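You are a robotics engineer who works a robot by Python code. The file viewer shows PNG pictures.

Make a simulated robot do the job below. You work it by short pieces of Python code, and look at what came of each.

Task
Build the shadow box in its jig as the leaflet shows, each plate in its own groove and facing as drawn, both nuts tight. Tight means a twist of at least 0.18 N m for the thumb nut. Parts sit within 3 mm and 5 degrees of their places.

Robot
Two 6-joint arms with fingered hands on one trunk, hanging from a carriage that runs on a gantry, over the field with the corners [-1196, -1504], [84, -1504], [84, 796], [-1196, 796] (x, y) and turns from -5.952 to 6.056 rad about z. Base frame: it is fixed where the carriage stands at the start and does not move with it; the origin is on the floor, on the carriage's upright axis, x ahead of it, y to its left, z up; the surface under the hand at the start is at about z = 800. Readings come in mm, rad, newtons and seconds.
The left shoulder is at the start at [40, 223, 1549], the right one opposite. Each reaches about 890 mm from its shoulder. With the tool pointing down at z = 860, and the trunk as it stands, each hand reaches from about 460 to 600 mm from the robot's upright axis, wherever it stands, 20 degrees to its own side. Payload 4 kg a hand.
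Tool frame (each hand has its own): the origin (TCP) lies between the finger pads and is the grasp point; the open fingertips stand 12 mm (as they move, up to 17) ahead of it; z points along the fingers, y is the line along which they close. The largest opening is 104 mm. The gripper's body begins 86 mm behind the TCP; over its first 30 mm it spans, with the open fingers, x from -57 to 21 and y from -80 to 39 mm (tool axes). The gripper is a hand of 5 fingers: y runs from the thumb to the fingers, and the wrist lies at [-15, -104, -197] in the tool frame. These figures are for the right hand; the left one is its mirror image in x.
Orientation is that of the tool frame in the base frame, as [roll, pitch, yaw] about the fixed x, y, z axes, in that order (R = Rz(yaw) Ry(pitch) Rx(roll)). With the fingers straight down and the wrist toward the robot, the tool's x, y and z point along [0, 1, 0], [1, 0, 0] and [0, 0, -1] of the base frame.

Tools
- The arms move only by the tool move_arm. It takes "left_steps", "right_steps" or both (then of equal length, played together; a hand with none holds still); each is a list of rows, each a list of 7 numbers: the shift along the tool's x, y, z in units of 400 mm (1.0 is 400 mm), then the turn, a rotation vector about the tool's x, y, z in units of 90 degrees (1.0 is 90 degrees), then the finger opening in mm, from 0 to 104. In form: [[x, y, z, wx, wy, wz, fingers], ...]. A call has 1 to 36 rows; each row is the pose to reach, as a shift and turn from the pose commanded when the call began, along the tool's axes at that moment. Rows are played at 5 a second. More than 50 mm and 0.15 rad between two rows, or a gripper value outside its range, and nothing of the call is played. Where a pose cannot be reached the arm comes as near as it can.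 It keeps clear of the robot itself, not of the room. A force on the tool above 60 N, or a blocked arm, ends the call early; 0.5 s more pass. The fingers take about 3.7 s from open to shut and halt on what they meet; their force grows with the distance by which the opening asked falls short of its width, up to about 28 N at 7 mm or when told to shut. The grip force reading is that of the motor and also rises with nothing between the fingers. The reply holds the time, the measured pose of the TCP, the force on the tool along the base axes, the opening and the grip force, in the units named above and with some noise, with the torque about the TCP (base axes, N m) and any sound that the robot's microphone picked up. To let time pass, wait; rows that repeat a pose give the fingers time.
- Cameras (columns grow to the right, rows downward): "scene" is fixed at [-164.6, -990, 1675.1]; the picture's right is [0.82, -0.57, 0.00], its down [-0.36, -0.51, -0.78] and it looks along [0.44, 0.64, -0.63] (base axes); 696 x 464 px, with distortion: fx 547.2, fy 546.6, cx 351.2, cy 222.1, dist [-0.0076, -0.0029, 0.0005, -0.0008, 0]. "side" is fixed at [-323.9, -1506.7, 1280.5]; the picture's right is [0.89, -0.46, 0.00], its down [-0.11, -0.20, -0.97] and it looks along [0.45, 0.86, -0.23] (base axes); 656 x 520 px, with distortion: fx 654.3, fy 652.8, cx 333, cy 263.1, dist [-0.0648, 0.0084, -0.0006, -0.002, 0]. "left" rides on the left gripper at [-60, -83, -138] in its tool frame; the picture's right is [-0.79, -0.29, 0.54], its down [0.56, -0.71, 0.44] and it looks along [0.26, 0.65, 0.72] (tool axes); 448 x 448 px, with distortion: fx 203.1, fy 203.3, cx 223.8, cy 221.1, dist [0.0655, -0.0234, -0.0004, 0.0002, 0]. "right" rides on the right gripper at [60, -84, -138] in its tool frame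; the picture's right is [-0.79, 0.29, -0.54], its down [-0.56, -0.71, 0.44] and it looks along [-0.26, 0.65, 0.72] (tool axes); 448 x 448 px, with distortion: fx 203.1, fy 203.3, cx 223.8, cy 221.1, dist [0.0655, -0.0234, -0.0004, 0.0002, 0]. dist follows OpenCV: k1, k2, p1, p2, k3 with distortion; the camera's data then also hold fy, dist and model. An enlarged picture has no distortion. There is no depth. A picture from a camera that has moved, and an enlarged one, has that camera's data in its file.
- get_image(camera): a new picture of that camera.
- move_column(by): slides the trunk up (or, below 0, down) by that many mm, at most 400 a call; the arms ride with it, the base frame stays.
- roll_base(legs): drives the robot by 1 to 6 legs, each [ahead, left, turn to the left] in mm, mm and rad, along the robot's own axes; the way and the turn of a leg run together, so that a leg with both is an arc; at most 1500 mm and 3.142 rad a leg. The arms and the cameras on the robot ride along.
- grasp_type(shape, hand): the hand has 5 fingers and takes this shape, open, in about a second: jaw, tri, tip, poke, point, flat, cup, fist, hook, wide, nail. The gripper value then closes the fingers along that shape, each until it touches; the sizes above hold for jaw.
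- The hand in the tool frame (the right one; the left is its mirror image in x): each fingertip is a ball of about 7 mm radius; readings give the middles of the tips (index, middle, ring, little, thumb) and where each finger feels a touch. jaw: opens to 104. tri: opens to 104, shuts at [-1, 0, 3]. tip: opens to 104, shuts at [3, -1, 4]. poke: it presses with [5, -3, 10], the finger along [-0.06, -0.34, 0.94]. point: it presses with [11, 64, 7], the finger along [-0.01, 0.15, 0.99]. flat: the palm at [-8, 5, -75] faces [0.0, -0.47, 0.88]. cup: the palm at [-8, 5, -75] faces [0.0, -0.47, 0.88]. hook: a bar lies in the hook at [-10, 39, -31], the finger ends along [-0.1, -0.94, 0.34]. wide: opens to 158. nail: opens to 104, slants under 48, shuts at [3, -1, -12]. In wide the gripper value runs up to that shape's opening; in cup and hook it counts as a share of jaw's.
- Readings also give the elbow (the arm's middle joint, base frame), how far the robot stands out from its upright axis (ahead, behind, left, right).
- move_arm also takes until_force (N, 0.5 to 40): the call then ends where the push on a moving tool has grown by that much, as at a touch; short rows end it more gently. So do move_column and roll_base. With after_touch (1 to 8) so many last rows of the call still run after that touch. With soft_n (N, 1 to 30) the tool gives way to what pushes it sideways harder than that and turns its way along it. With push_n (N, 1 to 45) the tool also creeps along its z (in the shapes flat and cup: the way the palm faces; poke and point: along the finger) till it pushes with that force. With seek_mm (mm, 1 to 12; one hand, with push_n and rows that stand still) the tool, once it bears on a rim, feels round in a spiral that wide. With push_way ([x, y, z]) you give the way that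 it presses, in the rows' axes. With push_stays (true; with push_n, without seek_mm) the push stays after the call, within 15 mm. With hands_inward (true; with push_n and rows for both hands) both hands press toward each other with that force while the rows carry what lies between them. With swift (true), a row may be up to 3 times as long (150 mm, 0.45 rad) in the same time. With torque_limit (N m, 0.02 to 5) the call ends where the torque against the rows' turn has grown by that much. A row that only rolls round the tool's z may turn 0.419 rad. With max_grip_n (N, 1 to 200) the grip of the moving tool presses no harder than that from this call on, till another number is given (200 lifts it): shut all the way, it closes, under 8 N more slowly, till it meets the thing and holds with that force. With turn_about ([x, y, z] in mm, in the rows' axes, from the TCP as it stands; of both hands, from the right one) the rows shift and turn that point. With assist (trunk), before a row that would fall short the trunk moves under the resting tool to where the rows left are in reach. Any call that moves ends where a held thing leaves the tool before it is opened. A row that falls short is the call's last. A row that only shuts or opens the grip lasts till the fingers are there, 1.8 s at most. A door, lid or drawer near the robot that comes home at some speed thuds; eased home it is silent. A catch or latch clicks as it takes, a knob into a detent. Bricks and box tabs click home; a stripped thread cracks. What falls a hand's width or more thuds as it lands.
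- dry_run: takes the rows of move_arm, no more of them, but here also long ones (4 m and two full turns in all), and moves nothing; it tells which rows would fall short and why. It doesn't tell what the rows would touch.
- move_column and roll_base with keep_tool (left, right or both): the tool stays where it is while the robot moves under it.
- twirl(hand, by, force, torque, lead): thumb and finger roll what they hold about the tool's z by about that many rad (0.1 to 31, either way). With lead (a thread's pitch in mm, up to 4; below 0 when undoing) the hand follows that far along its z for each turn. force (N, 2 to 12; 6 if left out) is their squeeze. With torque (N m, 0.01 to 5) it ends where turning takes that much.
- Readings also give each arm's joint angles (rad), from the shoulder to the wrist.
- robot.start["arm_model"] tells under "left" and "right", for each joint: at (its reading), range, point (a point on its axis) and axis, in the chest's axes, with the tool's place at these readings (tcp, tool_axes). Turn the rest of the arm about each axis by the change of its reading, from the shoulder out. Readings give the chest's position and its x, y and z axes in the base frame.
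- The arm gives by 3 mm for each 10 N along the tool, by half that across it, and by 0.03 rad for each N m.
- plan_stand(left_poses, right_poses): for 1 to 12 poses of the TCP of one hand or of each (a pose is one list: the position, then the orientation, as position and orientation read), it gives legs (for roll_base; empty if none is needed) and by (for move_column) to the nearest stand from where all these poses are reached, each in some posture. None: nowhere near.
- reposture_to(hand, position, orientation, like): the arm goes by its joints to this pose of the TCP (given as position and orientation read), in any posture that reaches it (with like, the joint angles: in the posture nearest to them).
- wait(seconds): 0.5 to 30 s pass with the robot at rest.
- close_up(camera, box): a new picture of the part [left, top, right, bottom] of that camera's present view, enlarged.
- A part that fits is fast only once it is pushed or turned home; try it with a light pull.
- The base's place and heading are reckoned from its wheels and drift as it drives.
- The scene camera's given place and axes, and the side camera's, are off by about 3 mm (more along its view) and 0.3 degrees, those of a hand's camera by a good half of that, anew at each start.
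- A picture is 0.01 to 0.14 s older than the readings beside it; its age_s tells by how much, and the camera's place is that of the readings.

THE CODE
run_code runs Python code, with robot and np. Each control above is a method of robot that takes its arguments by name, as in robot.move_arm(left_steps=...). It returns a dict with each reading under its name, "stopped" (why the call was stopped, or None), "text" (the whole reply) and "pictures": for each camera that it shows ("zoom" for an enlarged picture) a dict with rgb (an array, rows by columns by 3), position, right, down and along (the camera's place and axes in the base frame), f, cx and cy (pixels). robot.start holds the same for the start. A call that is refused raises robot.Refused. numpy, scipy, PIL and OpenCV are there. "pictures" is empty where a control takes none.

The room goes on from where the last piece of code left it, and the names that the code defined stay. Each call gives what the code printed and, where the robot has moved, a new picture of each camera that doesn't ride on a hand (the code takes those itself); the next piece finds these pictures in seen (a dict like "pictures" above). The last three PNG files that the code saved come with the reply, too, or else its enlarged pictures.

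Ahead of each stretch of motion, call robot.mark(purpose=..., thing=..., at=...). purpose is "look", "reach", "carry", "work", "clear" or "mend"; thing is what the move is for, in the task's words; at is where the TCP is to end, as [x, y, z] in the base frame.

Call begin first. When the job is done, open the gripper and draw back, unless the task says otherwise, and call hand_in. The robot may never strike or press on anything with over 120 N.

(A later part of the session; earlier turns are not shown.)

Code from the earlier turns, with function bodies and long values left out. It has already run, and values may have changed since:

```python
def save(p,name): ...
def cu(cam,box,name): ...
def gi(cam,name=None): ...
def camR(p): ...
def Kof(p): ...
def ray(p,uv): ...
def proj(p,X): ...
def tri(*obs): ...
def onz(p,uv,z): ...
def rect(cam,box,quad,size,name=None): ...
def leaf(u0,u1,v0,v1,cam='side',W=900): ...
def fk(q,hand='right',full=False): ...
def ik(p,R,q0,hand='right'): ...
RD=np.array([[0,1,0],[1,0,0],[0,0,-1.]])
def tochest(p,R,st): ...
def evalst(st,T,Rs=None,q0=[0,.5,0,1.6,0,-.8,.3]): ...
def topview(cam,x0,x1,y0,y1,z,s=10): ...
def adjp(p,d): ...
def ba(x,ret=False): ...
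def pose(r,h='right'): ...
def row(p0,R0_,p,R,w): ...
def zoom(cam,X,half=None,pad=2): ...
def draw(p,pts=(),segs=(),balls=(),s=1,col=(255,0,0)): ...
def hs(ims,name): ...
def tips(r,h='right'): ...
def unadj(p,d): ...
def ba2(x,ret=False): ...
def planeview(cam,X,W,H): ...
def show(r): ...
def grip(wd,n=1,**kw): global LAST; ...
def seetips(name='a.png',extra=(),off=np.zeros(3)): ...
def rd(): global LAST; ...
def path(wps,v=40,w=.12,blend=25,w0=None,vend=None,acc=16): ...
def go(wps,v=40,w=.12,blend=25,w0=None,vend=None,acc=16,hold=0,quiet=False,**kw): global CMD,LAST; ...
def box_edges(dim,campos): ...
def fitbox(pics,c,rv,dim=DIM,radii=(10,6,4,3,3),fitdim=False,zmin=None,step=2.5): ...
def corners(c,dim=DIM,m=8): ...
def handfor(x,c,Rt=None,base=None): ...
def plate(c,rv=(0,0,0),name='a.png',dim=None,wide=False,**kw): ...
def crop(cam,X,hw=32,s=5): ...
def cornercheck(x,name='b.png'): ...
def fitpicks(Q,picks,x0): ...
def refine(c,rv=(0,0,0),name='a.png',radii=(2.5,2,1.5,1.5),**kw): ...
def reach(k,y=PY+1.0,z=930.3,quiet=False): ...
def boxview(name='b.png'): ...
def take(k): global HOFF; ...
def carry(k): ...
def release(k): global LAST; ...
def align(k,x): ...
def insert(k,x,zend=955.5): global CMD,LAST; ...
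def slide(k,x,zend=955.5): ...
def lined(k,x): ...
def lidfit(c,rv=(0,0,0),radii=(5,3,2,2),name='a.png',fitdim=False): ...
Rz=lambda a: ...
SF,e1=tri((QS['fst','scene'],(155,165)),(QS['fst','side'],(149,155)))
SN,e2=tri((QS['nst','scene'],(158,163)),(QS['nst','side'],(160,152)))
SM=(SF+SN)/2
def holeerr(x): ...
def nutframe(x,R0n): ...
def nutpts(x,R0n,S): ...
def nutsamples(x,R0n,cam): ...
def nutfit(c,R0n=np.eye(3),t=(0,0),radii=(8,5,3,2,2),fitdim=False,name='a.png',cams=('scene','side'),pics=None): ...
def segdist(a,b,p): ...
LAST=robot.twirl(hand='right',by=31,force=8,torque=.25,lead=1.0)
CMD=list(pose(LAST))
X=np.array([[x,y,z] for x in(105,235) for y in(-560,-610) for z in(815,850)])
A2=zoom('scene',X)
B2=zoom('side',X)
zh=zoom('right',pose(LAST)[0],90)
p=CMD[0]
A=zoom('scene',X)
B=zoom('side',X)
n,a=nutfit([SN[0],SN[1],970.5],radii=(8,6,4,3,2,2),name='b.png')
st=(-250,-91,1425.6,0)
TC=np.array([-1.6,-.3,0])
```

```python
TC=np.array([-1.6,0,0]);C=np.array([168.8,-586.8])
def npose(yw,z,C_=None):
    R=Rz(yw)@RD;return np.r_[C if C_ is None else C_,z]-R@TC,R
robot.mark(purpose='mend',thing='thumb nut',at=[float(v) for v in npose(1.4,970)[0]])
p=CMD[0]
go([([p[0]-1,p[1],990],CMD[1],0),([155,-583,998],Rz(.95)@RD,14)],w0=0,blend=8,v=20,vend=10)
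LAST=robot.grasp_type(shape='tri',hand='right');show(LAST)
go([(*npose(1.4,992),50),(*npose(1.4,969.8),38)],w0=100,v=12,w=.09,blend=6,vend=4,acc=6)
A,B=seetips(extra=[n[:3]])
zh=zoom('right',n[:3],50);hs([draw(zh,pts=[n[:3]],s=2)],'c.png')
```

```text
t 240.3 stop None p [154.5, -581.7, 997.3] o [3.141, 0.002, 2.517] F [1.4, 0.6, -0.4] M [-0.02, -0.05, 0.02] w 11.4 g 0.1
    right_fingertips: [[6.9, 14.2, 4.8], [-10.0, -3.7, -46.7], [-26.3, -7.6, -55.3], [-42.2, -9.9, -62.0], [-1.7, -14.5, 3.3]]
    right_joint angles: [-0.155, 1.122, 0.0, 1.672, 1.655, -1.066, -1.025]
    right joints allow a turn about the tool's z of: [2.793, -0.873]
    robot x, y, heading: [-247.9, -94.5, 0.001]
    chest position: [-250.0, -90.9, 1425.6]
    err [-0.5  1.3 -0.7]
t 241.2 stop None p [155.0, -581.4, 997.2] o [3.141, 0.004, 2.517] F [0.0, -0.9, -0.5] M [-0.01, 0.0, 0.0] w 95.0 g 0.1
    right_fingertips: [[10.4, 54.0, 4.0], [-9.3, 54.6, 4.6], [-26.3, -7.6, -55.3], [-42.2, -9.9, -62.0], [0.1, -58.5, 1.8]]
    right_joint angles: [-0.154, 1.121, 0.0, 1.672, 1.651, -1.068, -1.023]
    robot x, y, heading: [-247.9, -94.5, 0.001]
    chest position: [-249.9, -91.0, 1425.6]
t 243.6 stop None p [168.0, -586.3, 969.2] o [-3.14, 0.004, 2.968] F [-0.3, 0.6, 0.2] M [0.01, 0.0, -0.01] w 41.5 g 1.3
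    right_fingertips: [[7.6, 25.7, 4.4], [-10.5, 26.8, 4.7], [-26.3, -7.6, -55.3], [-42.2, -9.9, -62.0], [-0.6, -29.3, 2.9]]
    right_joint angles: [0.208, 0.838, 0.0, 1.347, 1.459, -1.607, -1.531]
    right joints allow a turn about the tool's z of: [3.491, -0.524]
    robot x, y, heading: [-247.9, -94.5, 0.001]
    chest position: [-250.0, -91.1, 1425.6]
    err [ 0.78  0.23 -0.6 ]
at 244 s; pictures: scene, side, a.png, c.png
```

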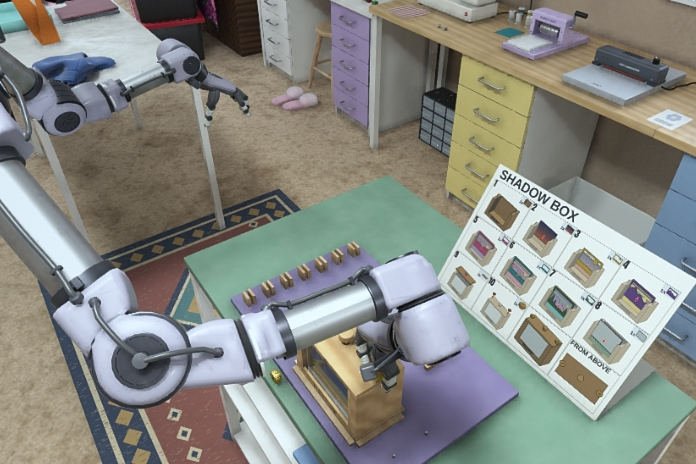

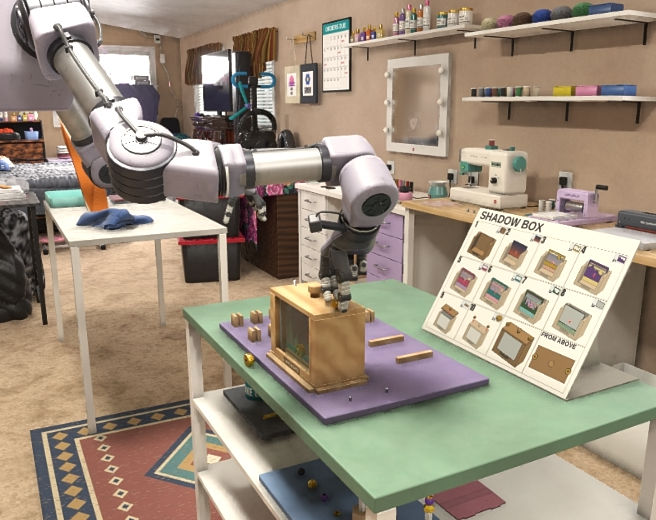

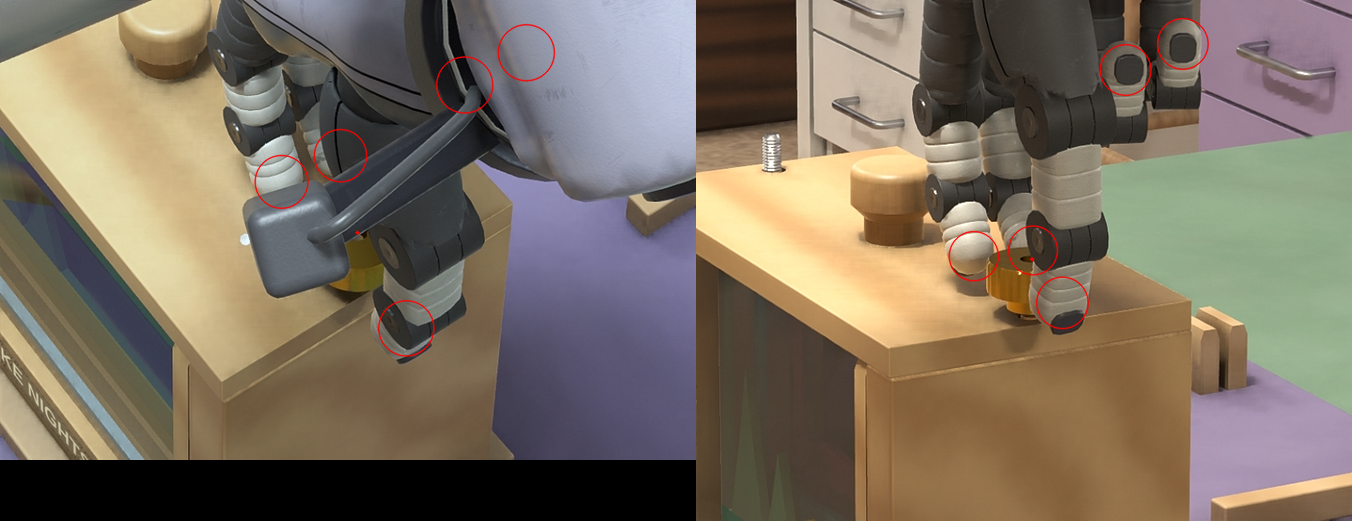

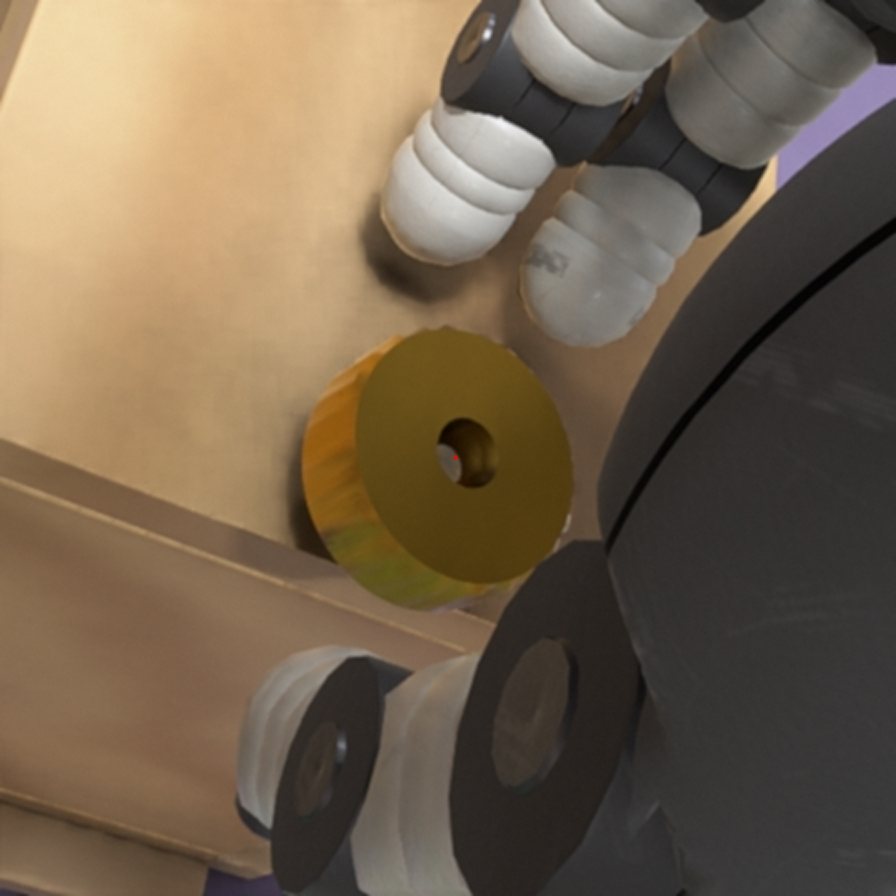

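```python
def curyaw():
    v=CMD[1][:,1];return float(np.arctan2(v[1],v[0]))
def sweep(y1,z1,wd,step=.14,ease=.05,**kw):
    global LAST,CMD
    y0=curyaw();z0=CMD[0][2];d=abs(y1-y0);k=1
    while True:
        s=np.array([min(step,ease*(i+1),ease*(k-i)) for i in range(k)])
        if s.sum()>=d:break
        k+=1
    t=np.cumsum(s)/s.sum();e0=CMD[0]-npose(y0,z0)[0];rows=[]
    for u in t:
        p,R=npose(y0+(y1-y0)*u,z0+(z1-z0)*u);rows.append(row(*CMD,p+e0*(1-u),R,wd))
    LAST=robot.move_arm(right_steps=rows,**kw)
    CMD=list(pose(LAST)) if LAST['stopped'] else list(npose(y1,z1))
    return LAST
def brief(r):
    print('t',r['clock'],r['stopped'],r['right_position'],'yaw',round(r['right_orientation'][2]-np.pi/2,2),'F',r.get('right_mean force',r['right_force']),'M',r['right_moment'],'w',r['right_width'],'g',r['right_grip_force'],[r['right_fingertips'][i] for i in(0,1,4)],[l for l in r['text'].split('\n') if 'sound' in l or 'heard' in l])
robot.mark(purpose='work',thing='thumb nut',at=[float(v) for v in npose(-1.5,967)[0]])
grip(0,1,max_grip_n=10)
assert all(LAST['right_touch'][i] is not None for i in(0,1,4))
sweep(-1.5,CMD[0][2]-.46,0,torque_limit=.12);show(LAST)
x=lidfit([SM[0],SM[1],945.3],radii=(8,4,3,2,2))
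n,a=nutfit([C[0],C[1],970.1],radii=(6,4,3,2,2),name='b.png')
```

```text
t 245.3 stop None p [168.2, -586.2, 968.9] o [-3.14, 0.004, 2.968] F [0.5, 1.1, 0.4] M [0.02, 0.01, 0.0] w 18.1 g 9.7
    right_mean force: [-0.13, 0.33, -0.12]
    right_fingertips: [[7.2, 14.8, 3.8], [-10.1, 15.0, 3.4], [-25.9, -7.9, -60.1], [-42.4, -10.4, -64.9], [-1.2, -17.8, 3.8]]
    right_touch: [[4.5, 10.3, 4.3], [-7.0, 10.7, 3.4], -, -, [-1.4, -13.0, 2.8]]
    right_joint angles: [0.208, 0.836, 0.0, 1.347, 1.459, -1.607, -1.531]
    right joints allow a turn about the tool's z of: [3.491, -0.524]
    robot x, y, heading: [-247.9, -94.5, 0.001]
    chest position: [-249.9, -91.0, 1425.6]
t 250.3 stop None p [170.7, -585.6, 968.7] o [-3.138, -0.006, 0.066] F [-0.3, -3.1, 2.0] M [-0.02, -0.04, 0.02] w 16.6 g 10.2
    right_fingertips: [[7.2, 14.8, 3.8], [-10.5, 13.5, 4.0], [-27.3, -4.7, -65.9], [-43.0, -6.7, -70.2], [1.2, -17.6, 2.8]]
    right_touch: [[4.4, 9.2, 4.1], [-6.5, 11.4, 3.2], -, -, [-0.2, -12.8, 2.8]]
    right_joint angles: [0.066, 0.358, 0.0, 1.672, -0.286, -1.677, 1.454]
    right joints allow a turn about the tool's z of: [0.698, -3.316]
    robot x, y, heading: [-247.9, -94.5, 0.001]
    chest position: [-250.0, -91.3, 1425.6]
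[ 168.48 -498.59  945.28] [0.21 0.1  0.07] [ 95.56 189.48   8.52] (492, 570)
top [ 168.95 -586.22  970.08] axis [0.009, 0.039, 0.999] foot [ 168.82 -586.79  955.86] dim [12.32  9.22  6.37 14.23  3.2 ] 137 179
at 250 s; pictures: scene, side, a.png, b.png
```

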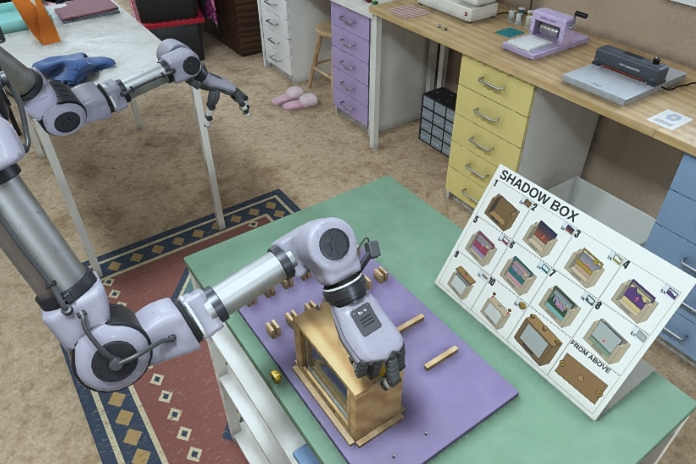

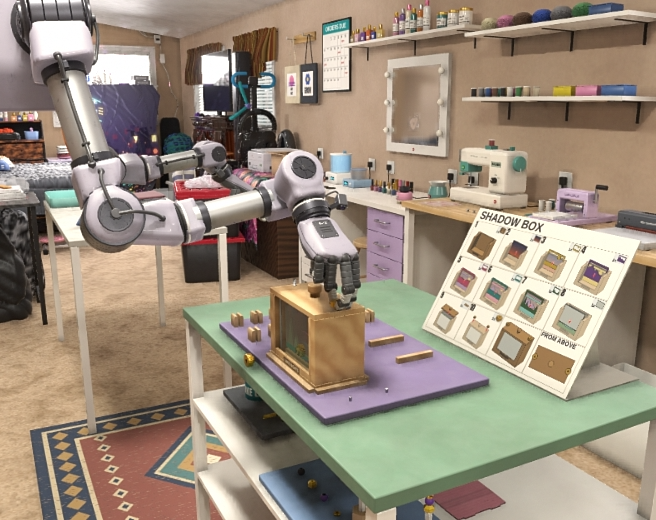

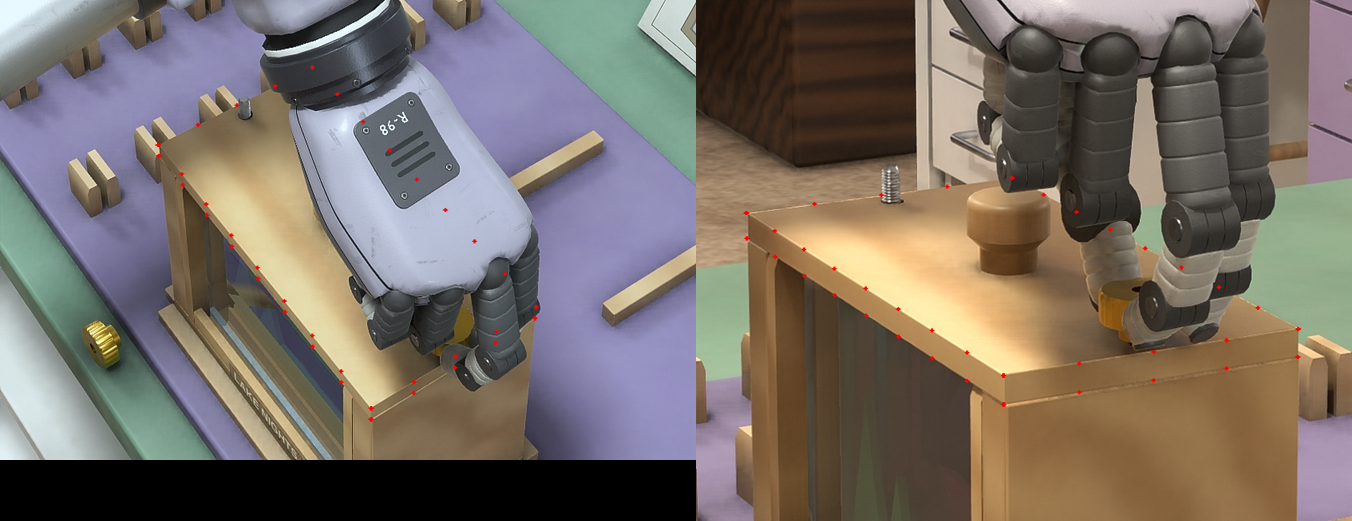

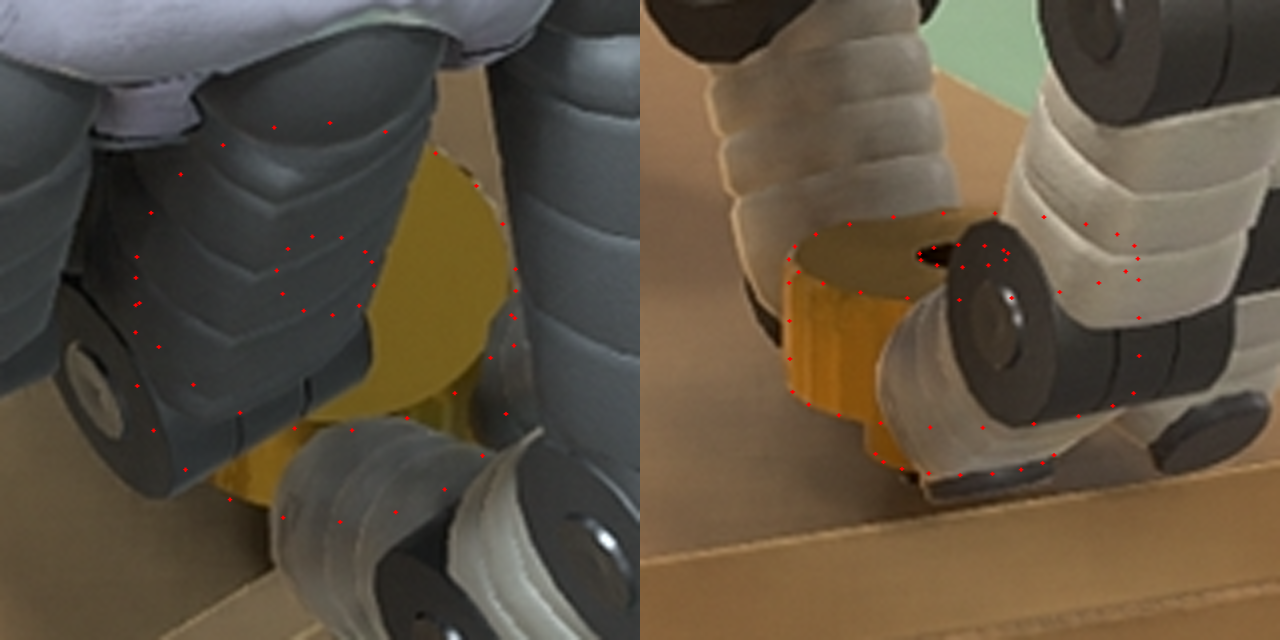

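```python
C=np.array([168.6,-587.3]);TC=np.array([-1.6,-.8,0])
def back(y1=1.4,dz=0):
    global LAST
    LAST=robot.move_arm(right_steps=[[0,0,0,0,0,0,36]])
    try: sweep(y1,CMD[0][2]+dz,36,step=.28,ease=.09)
    except robot.Refused as e:
        print('slow',e);sweep(y1,CMD[0][2]+dz,36,step=.148,ease=.08)
def pinch(f):
    global LAST
    LAST=robot.move_arm(right_steps=[[0,0,0,0,0,0,0]],max_grip_n=f);brief(LAST)
    assert all(LAST['right_touch'][i] is not None for i in(0,1,4)) and LAST['right_width']>12
def strokes(nmax):
    for i in range(nmax):
        back();assert not LAST['stopped'],LAST['stopped']
        pinch(10)
        sweep(-1.5,CMD[0][2]-.42,0,torque_limit=.12);brief(LAST)
        if LAST['stopped'] or np.linalg.norm(LAST['right_force'])>5 or abs(LAST['right_moment'][2])>.09:break
strokes(3)
x=lidfit([SM[0],SM[1],945.3],radii=(8,4,3,2,2))
n,a=nutfit([C[0],C[1],968.8],radii=(6,4,3,2,2),name='b.png')
```

```text
t 256.5 None [168.7, -585.4, 967.7] yaw 1.4 F [0.08, -0.44, -0.02] M [0.05, -0.02, 0.03] w 19.2 g 9.9 [[7.5, 17.1, 3.6], [-11.1, 16.3, 4.4], [-0.8, -16.7, 2.6]] []
t 261.4 None [170.9, -586.1, 967.5] yaw -1.5 F [-1.9, 2.7, 0.1] M [-0.06, 0.01, 0.0] w 18.1 g 10.5 [[6.9, 15.8, 3.4], [-10.6, 14.5, 3.9], [-1.2, -17.9, 2.8]] []
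t 267.7 None [167.2, -585.6, 968.3] yaw 1.4 F [-0.09, 0.42, 0.14] M [0.01, 0.0, -0.02] w 18.0 g 10.3 [[7.3, 15.0, 4.4], [-10.1, 15.1, 4.4], [0.3, -18.6, 3.1]] []
t 272.8 None [171.0, -586.8, 966.8] yaw -1.5 F [1.8, -0.7, 0.0] M [-0.01, -0.03, 0.0] w 17.1 g 9.7 [[6.6, 13.3, 4.3], [-10.1, 15.1, 4.4], [0.3, -18.6, 3.1]] []
t 279.3 None [166.6, -583.8, 967.7] yaw 1.4 F [-0.14, 0.69, 0.19] M [-0.01, 0.0, 0.06] w 18.9 g 7.4 [[6.9, 14.2, 4.0], [-11.0, 14.8, 3.6], [-0.1, -19.8, 2.8]] []
t 284.3 None [170.6, -588.6, 966.9] yaw -1.51 F [-0.1, -1.1, -0.7] M [-0.05, -0.01, 0.04] w 19.7 g 8.9 [[6.9, 14.2, 4.0], [-10.1, 13.4, 3.0], [0.8, -19.4, 2.2]] []
[ 168.02 -499.33  945.28] [0.2  0.13 0.08] [ 95.56 189.48   8.52] (497, 572)
top [ 168.78 -586.09  968.37] axis [0.028, 0.043, 0.999] foot [ 168.38 -586.7   954.15] dim [12.32  9.22  6.37 14.23  3.2 ] 135 177
at 284 s; pictures: scene, side, a.png, b.png
```

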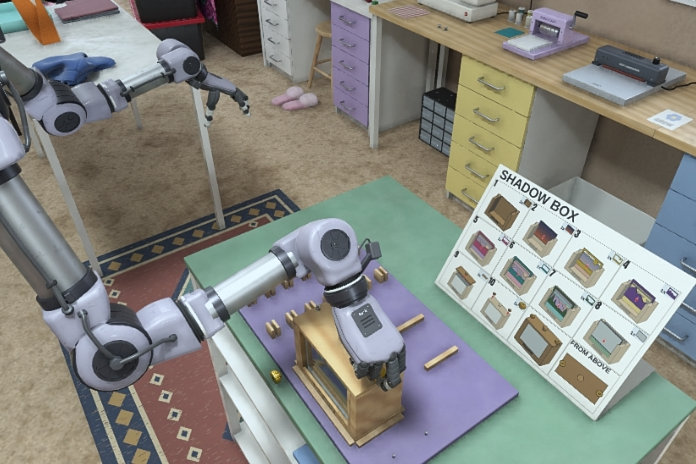

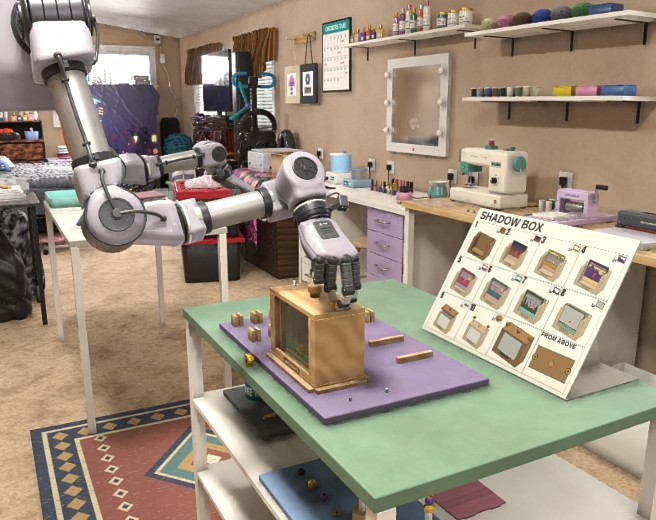

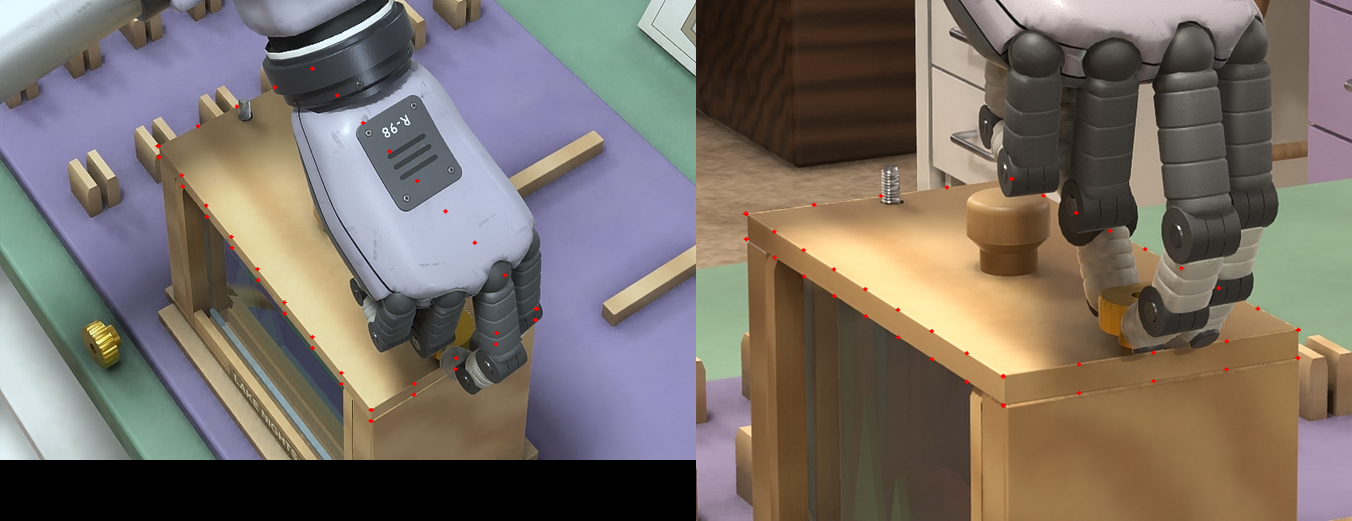

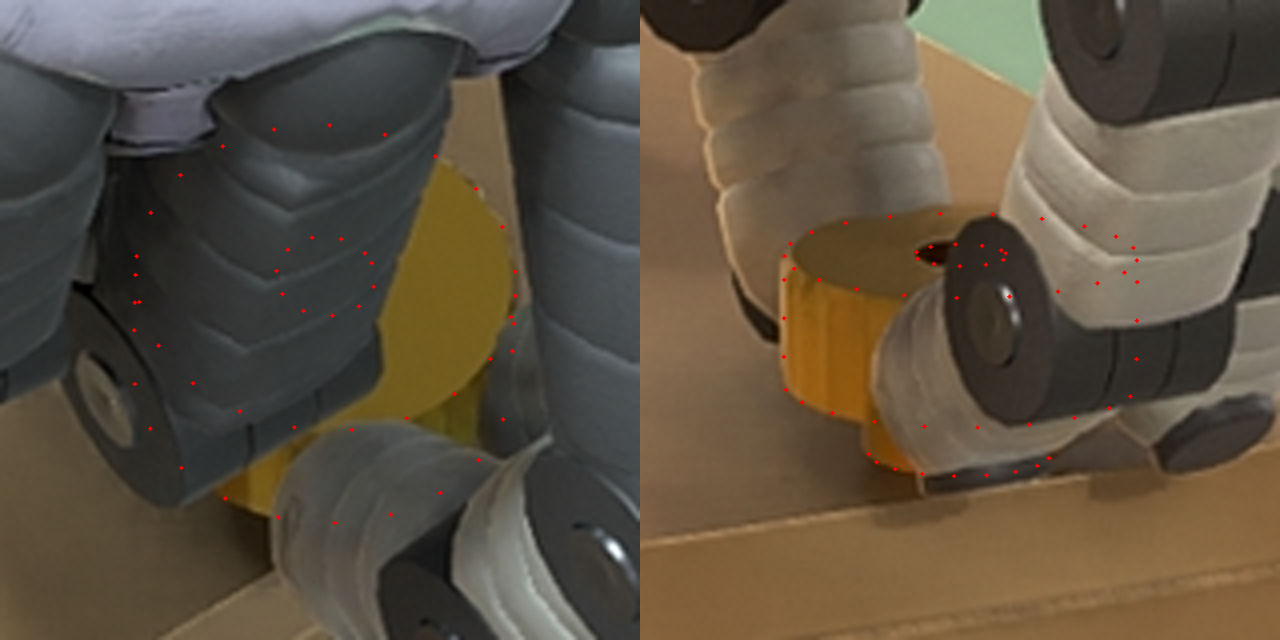

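```python
strokes(3)
show(LAST)
x=lidfit([SM[0],SM[1],945.3],radii=(8,4,3,2,2))
n,a=nutfit([C[0],C[1],967.6],radii=(6,4,3,2,2),name='b.png')
```

```text
t 290.6 None [168.8, -584.8, 968.1] yaw 1.4 F [-0.35, -0.15, 0.12] M [-0.04, 0.01, -0.01] w 20.4 g 10.3 [[6.5, 14.6, 2.9], [-9.9, 15.0, 3.9], [0.2, -19.6, 1.7]] []
t 295.6 None [171.4, -587.9, 967.1] yaw -1.51 F [0.4, -1.6, 1.0] M [-0.05, 0.0, 0.03] w 18.2 g 10.6 [[6.8, 13.6, 4.4], [-9.9, 15.0, 3.9], [0.1, -17.7, 2.3]] []
t 302.1 None [168.2, -585.5, 966.7] yaw 1.4 F [-0.1, 0.4, 0.14] M [0.04, -0.01, 0.0] w 14.9 g 8.1 [[7.4, 13.7, 5.3], [-10.0, 13.3, 4.3], [-1.5, -19.8, 3.0]] []
t 306.9 stopped in row 20 (right hand): the torque grew by the amount asked; the commanded pose is now the measured one [172.6, -585.9, 967.4] yaw -1.13 F [1.0, -0.4, -0.6] M [-0.01, -0.02, 0.13] w 14.2 g 10.0 [[7.5, 11.4, 4.3], [-9.9, 14.4, 4.9], [-2.5, -18.6, 2.6]] []
t 306.9 stop stopped in row 20 (right hand): the torque grew by the amount asked; the commanded pose is now the measured one p [172.6, -585.9, 967.4] o [-3.138, -0.003, 0.442] F [1.0, -0.4, -0.6] M [-0.01, -0.02, 0.13] w 14.2 g 10.0
    right_fingertips: [[7.5, 11.4, 4.3], [-9.9, 14.4, 4.9], [-27.7, -3.6, -66.3], [-43.2, -7.4, -71.0], [-2.5, -18.6, 2.6]]
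    right_touch: [[3.9, 8.2, 4.2], [-7.6, 10.8, 4.5], -, -, [-2.2, -13.8, 3.5]]
    right_joint angles: [-0.056, 0.449, 0.0, 1.78, -0.15, -1.471, 1.213]
    right joints allow a turn about the tool's z of: [1.047, -2.967]
    robot x, y, heading: [-247.9, -94.5, 0.001]
    chest position: [-249.7, -91.0, 1425.6]
    stopped in row 20 (right hand): the torque grew by the amount asked; the commanded pose is now the measured one
[ 167.93 -499.72  945.24] [ 0.23  0.02 -0.32] [ 95.56 189.48   8.52] (502, 593)
top [ 168.27 -586.17  967.52] axis [-0.006, 0.017, 1.0] foot [ 168.35 -586.42  953.28] dim [12.32  9.22  6.37 14.23  3.2 ] 156 196
at 307 s; pictures: scene, side, a.png, b.png
```

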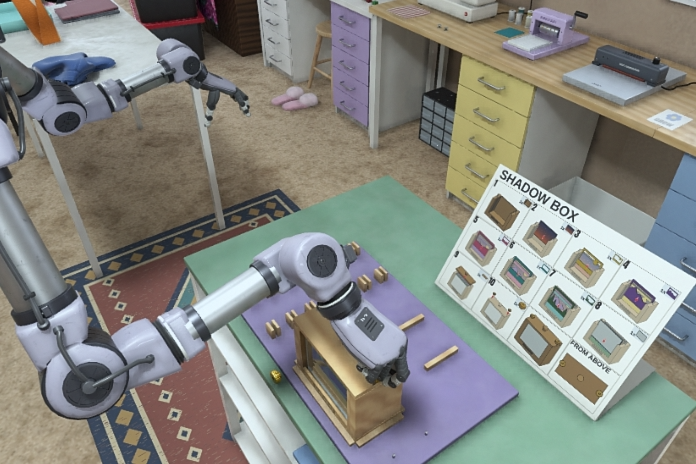

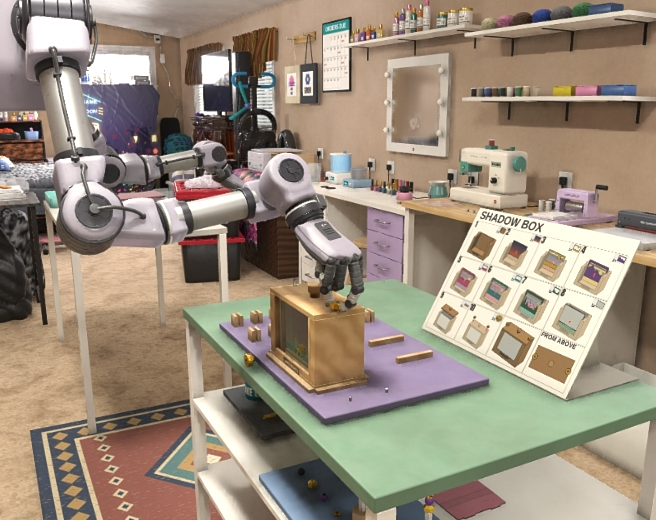

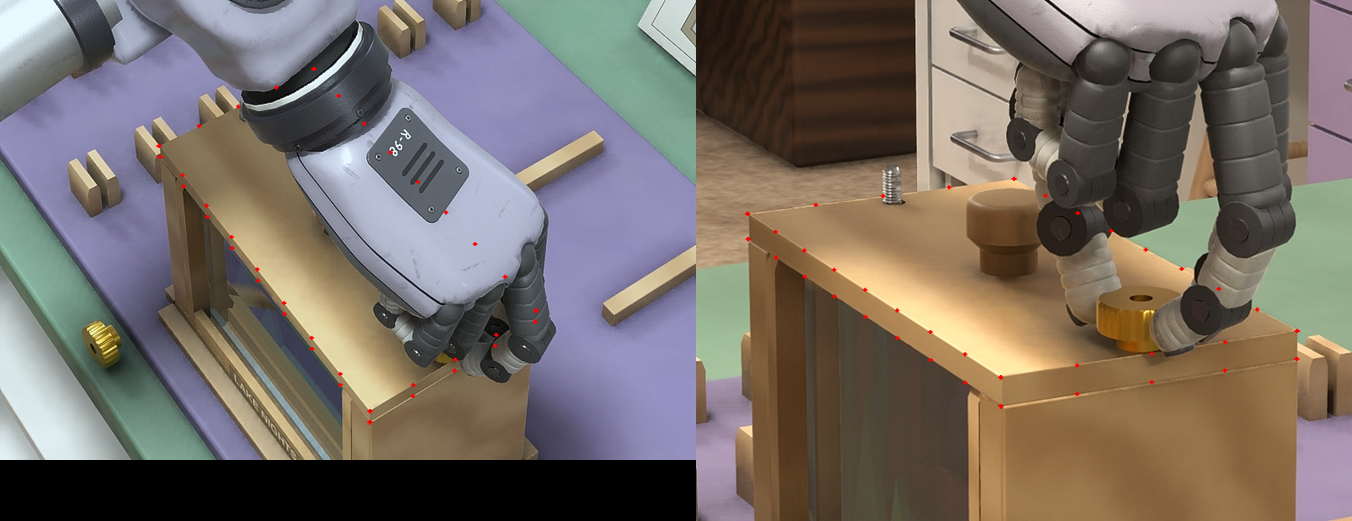

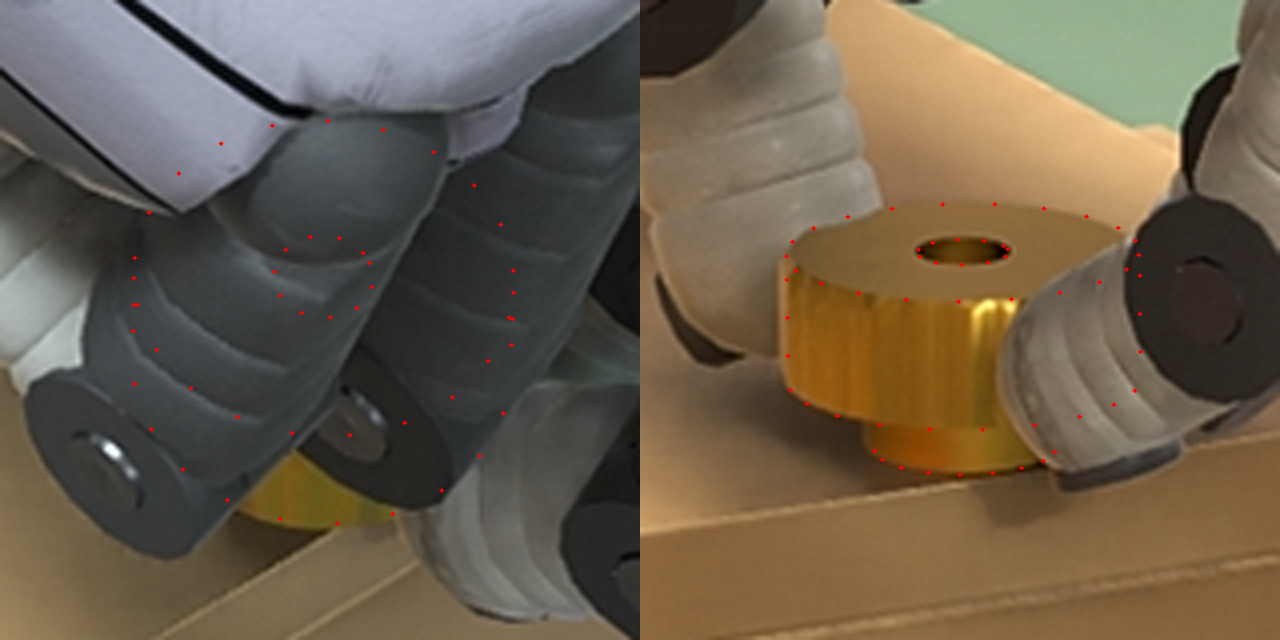

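```python
def tighten(lim,ang=.6,step=.03):
    global LAST,CMD
    t=np.array(LAST['right_fingertips'])[[0,1,4],:2]
    cc=np.linalg.solve(2*(t[1:]-t[0]),(t[1:]**2).sum(1)-(t[0]**2).sum());print('grip centre',cc)
    cc=np.r_[.5*cc+.5*np.array([-2,-1.2]),0]
    p0,R0_=CMD;c0=p0+R0_@cc;rows=[]
    for a in np.arange(step,ang+1e-6,step):
        R=Rz(-a)@R0_;p=c0-R@cc;rows.append(row(p0,R0_,p,R,0))
    LAST=robot.move_arm(right_steps=rows,torque_limit=lim);brief(LAST)
    CMD=list(pose(LAST)) if LAST['stopped'] else [p,R]
pinch(24)
tighten(.13)
```

```text
t 307.5 None [172.5, -585.6, 967.3] yaw -1.13 F [1.22, 0.34, -0.39] M [-0.02, -0.02, 0.13] w 13.5 g 23.6 [[7.5, 11.4, 4.3], [-9.9, 14.4, 4.9], [-1.4, -17.4, 2.7]] []
grip centre [-3.59 -0.95]
t 312.0 None [173.4, -594.2, 969.8] yaw -1.73 F [4.1, -11.8, 4.5] M [0.01, 0.06, 0.1] w 0.4 g 24.7 [[6.3, 7.4, 5.2], [-9.3, 7.0, 3.2], [1.9, 1.4, -1.1]] []
at 312 s; pictures: scene, side
```

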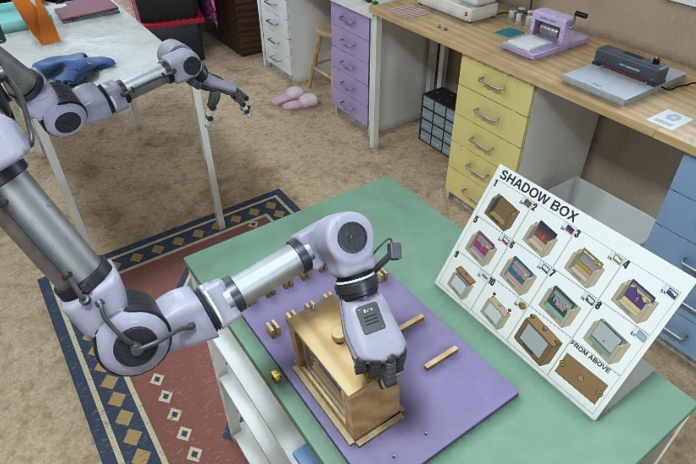

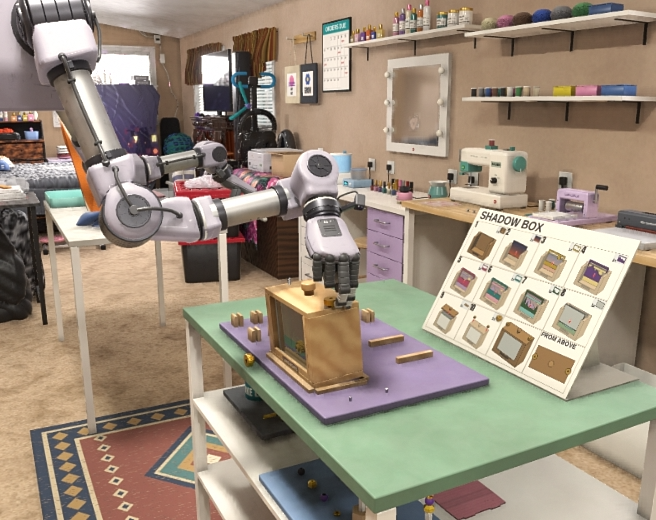

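```python
show(LAST)
X=np.array([[x,y,z] for x in(100,240) for y in(-400,-610) for z in(815,990)])
A=zoom('scene',X);B=zoom('side',X)
hs([draw(A),draw(B)],'b.png')
A,B=seetips()
zh=zoom('right',pose(LAST)[0],60);hs([draw(zh,s=2)],'c.png')
print(tips(LAST))
```

```text
t 312.0 stop None p [173.4, -594.2, 969.8] o [3.135, -0.001, -0.162] F [4.1, -11.8, 4.5] M [0.01, 0.06, 0.1] w 0.4 g 24.7
    right_fingertips: [[6.3, 7.4, 5.2], [-9.3, 7.0, 3.2], [-27.2, -4.1, -65.9], [-43.3, -5.9, -70.0], [1.9, 1.4, -1.1]]
    right_touch: [-, [-11.3, 1.6, 2.9], -, -, -]
    right_joint angles: [0.152, 0.335, 0.0, 1.569, -0.325, -1.789, 1.609]
    right joints allow a turn about the tool's z of: [0.349, -3.665]
    robot x, y, heading: [-247.9, -94.6, 0.001]
    chest position: [-249.6, -92.4, 1426.4]
[[ 178.42 -602.55  964.66]
 [ 163.09 -599.63  966.64]
 [ 147.22 -585.33 1035.64]
 [ 131.62 -580.93 1039.72]
 [ 175.05 -595.88  970.91]]
at 312 s; pictures: b.png, a.png, c.png
```

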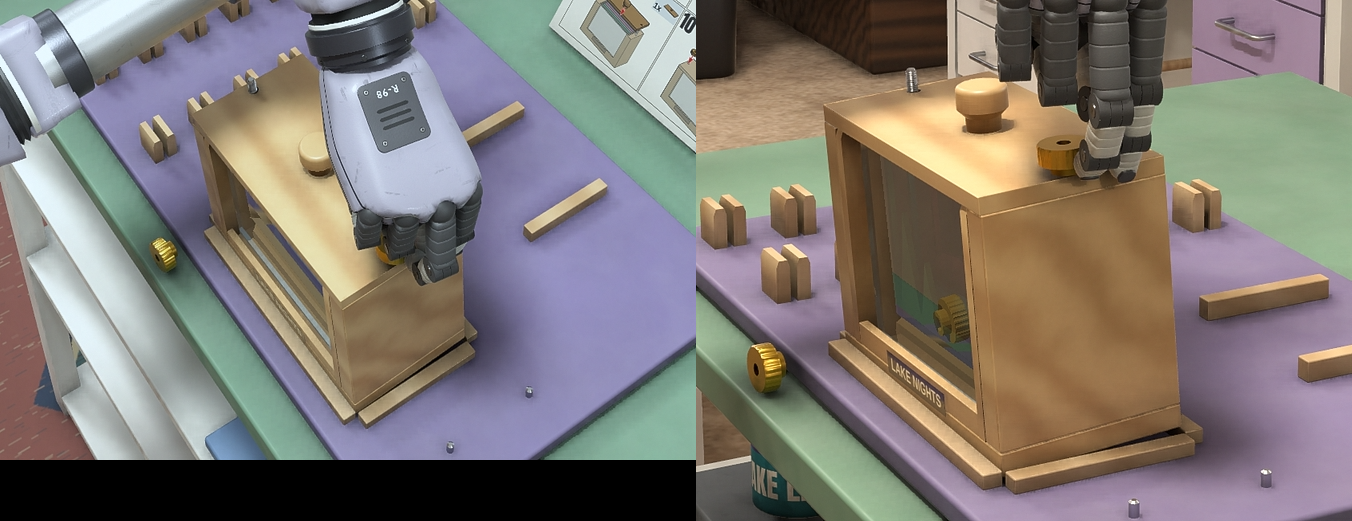

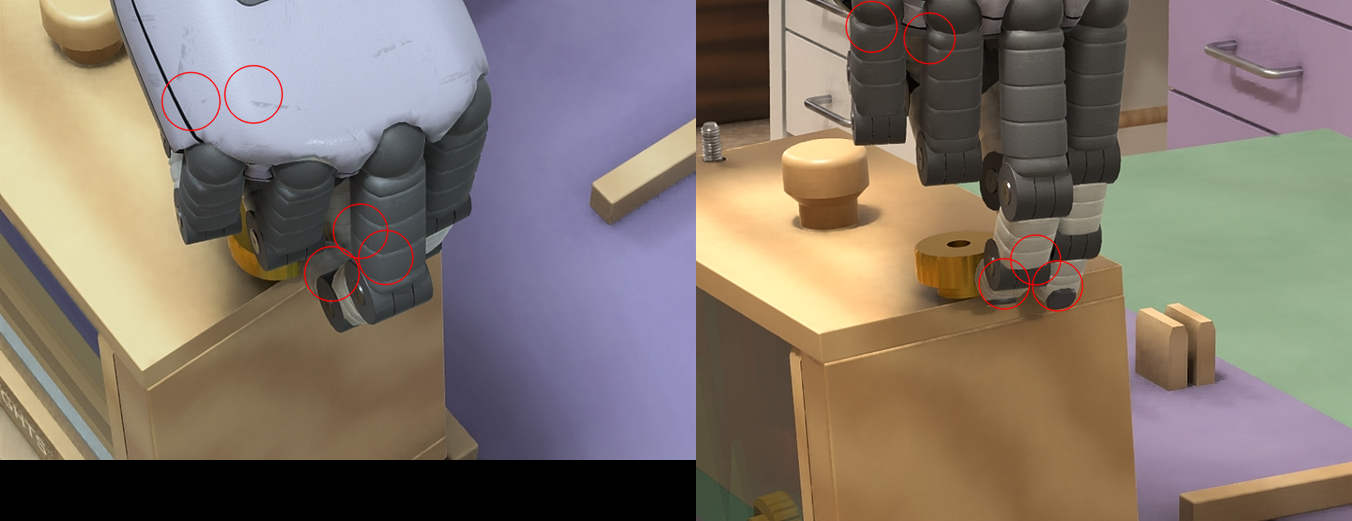

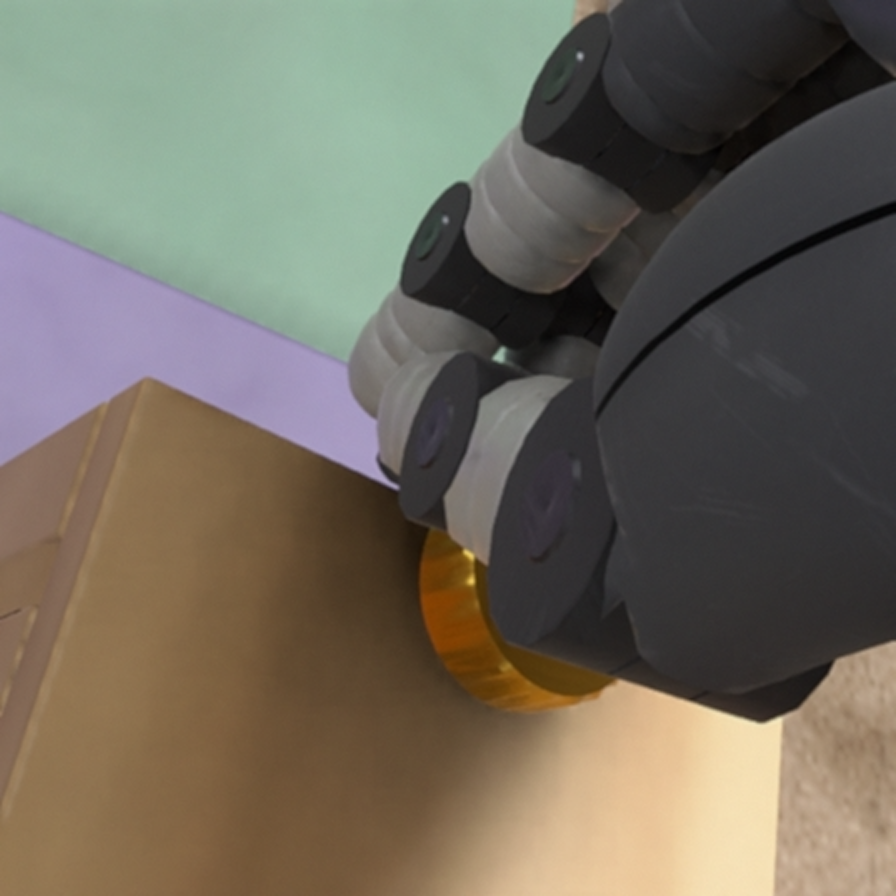

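```python
print(CMD[0]);p=CMD[0]
robot.mark(purpose='mend',thing='shadow box',at=[float(v) for v in p+[15,-13,-3]])
go([(p+[15,-4,-3],CMD[1],0),(p+[15,-13,-3],CMD[1],0)],v=1.8,acc=1.2,vend=1.5,blend=3)
X2=np.array([[x,y,z] for x in(105,235) for y in(-560,-610) for z in(815,850)])
hs([draw(zoom('scene',X2)),draw(zoom('side',X2))],'c.png')
x=lidfit([SM[0],SM[1],945.3],radii=(8,4,3,2,2))
n,a=nutfit([C[0],C[1],967.5],radii=(6,4,3,2,2),name='b.png')
```

```text
[ 172.21 -587.62  967.4 ]
t 315.1 stop stopped in row 12 (right hand): the held thing left the tool; the commanded pose is now the measured one p [184.9, -599.6, 964.4] o [3.137, 0.003, -0.164] F [-0.4, -5.3, -0.1] M [-0.03, -0.02, 0.07] w 0.0 g 24.0
    right_fingertips: [[5.9, 5.7, 4.8], [-10.2, 3.5, 3.3], [-27.2, -4.1, -65.9], [-43.3, -5.9, -70.0], [-0.1, -0.5, 0.1]]
    right_joint angles: [0.195, 0.335, 0.0, 1.496, -0.326, -1.754, 1.606]
    right joints allow a turn about the tool's z of: [0.524, -3.665]
    robot x, y, heading: [-247.9, -94.5, 0.001]
    chest position: [-249.6, -89.5, 1426.3]
    stopped in row 12 (right hand): the held thing left the tool; the commanded pose is now the measured one
    err [-2.31  1.02  0.  ]
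[ 167.92 -498.07  945.58] [-0.02  0.04 -0.21] [ 95.56 189.48   8.52] (522, 605)
top [ 168.11 -585.75  968.61] axis [0.009, 0.008, 1.0] foot [ 167.99 -585.86  954.38] dim [12.32  9.22  6.37 14.23  3.2 ] 167 203
at 315 s; pictures: scene, side, c.png, a.png, b.png
```

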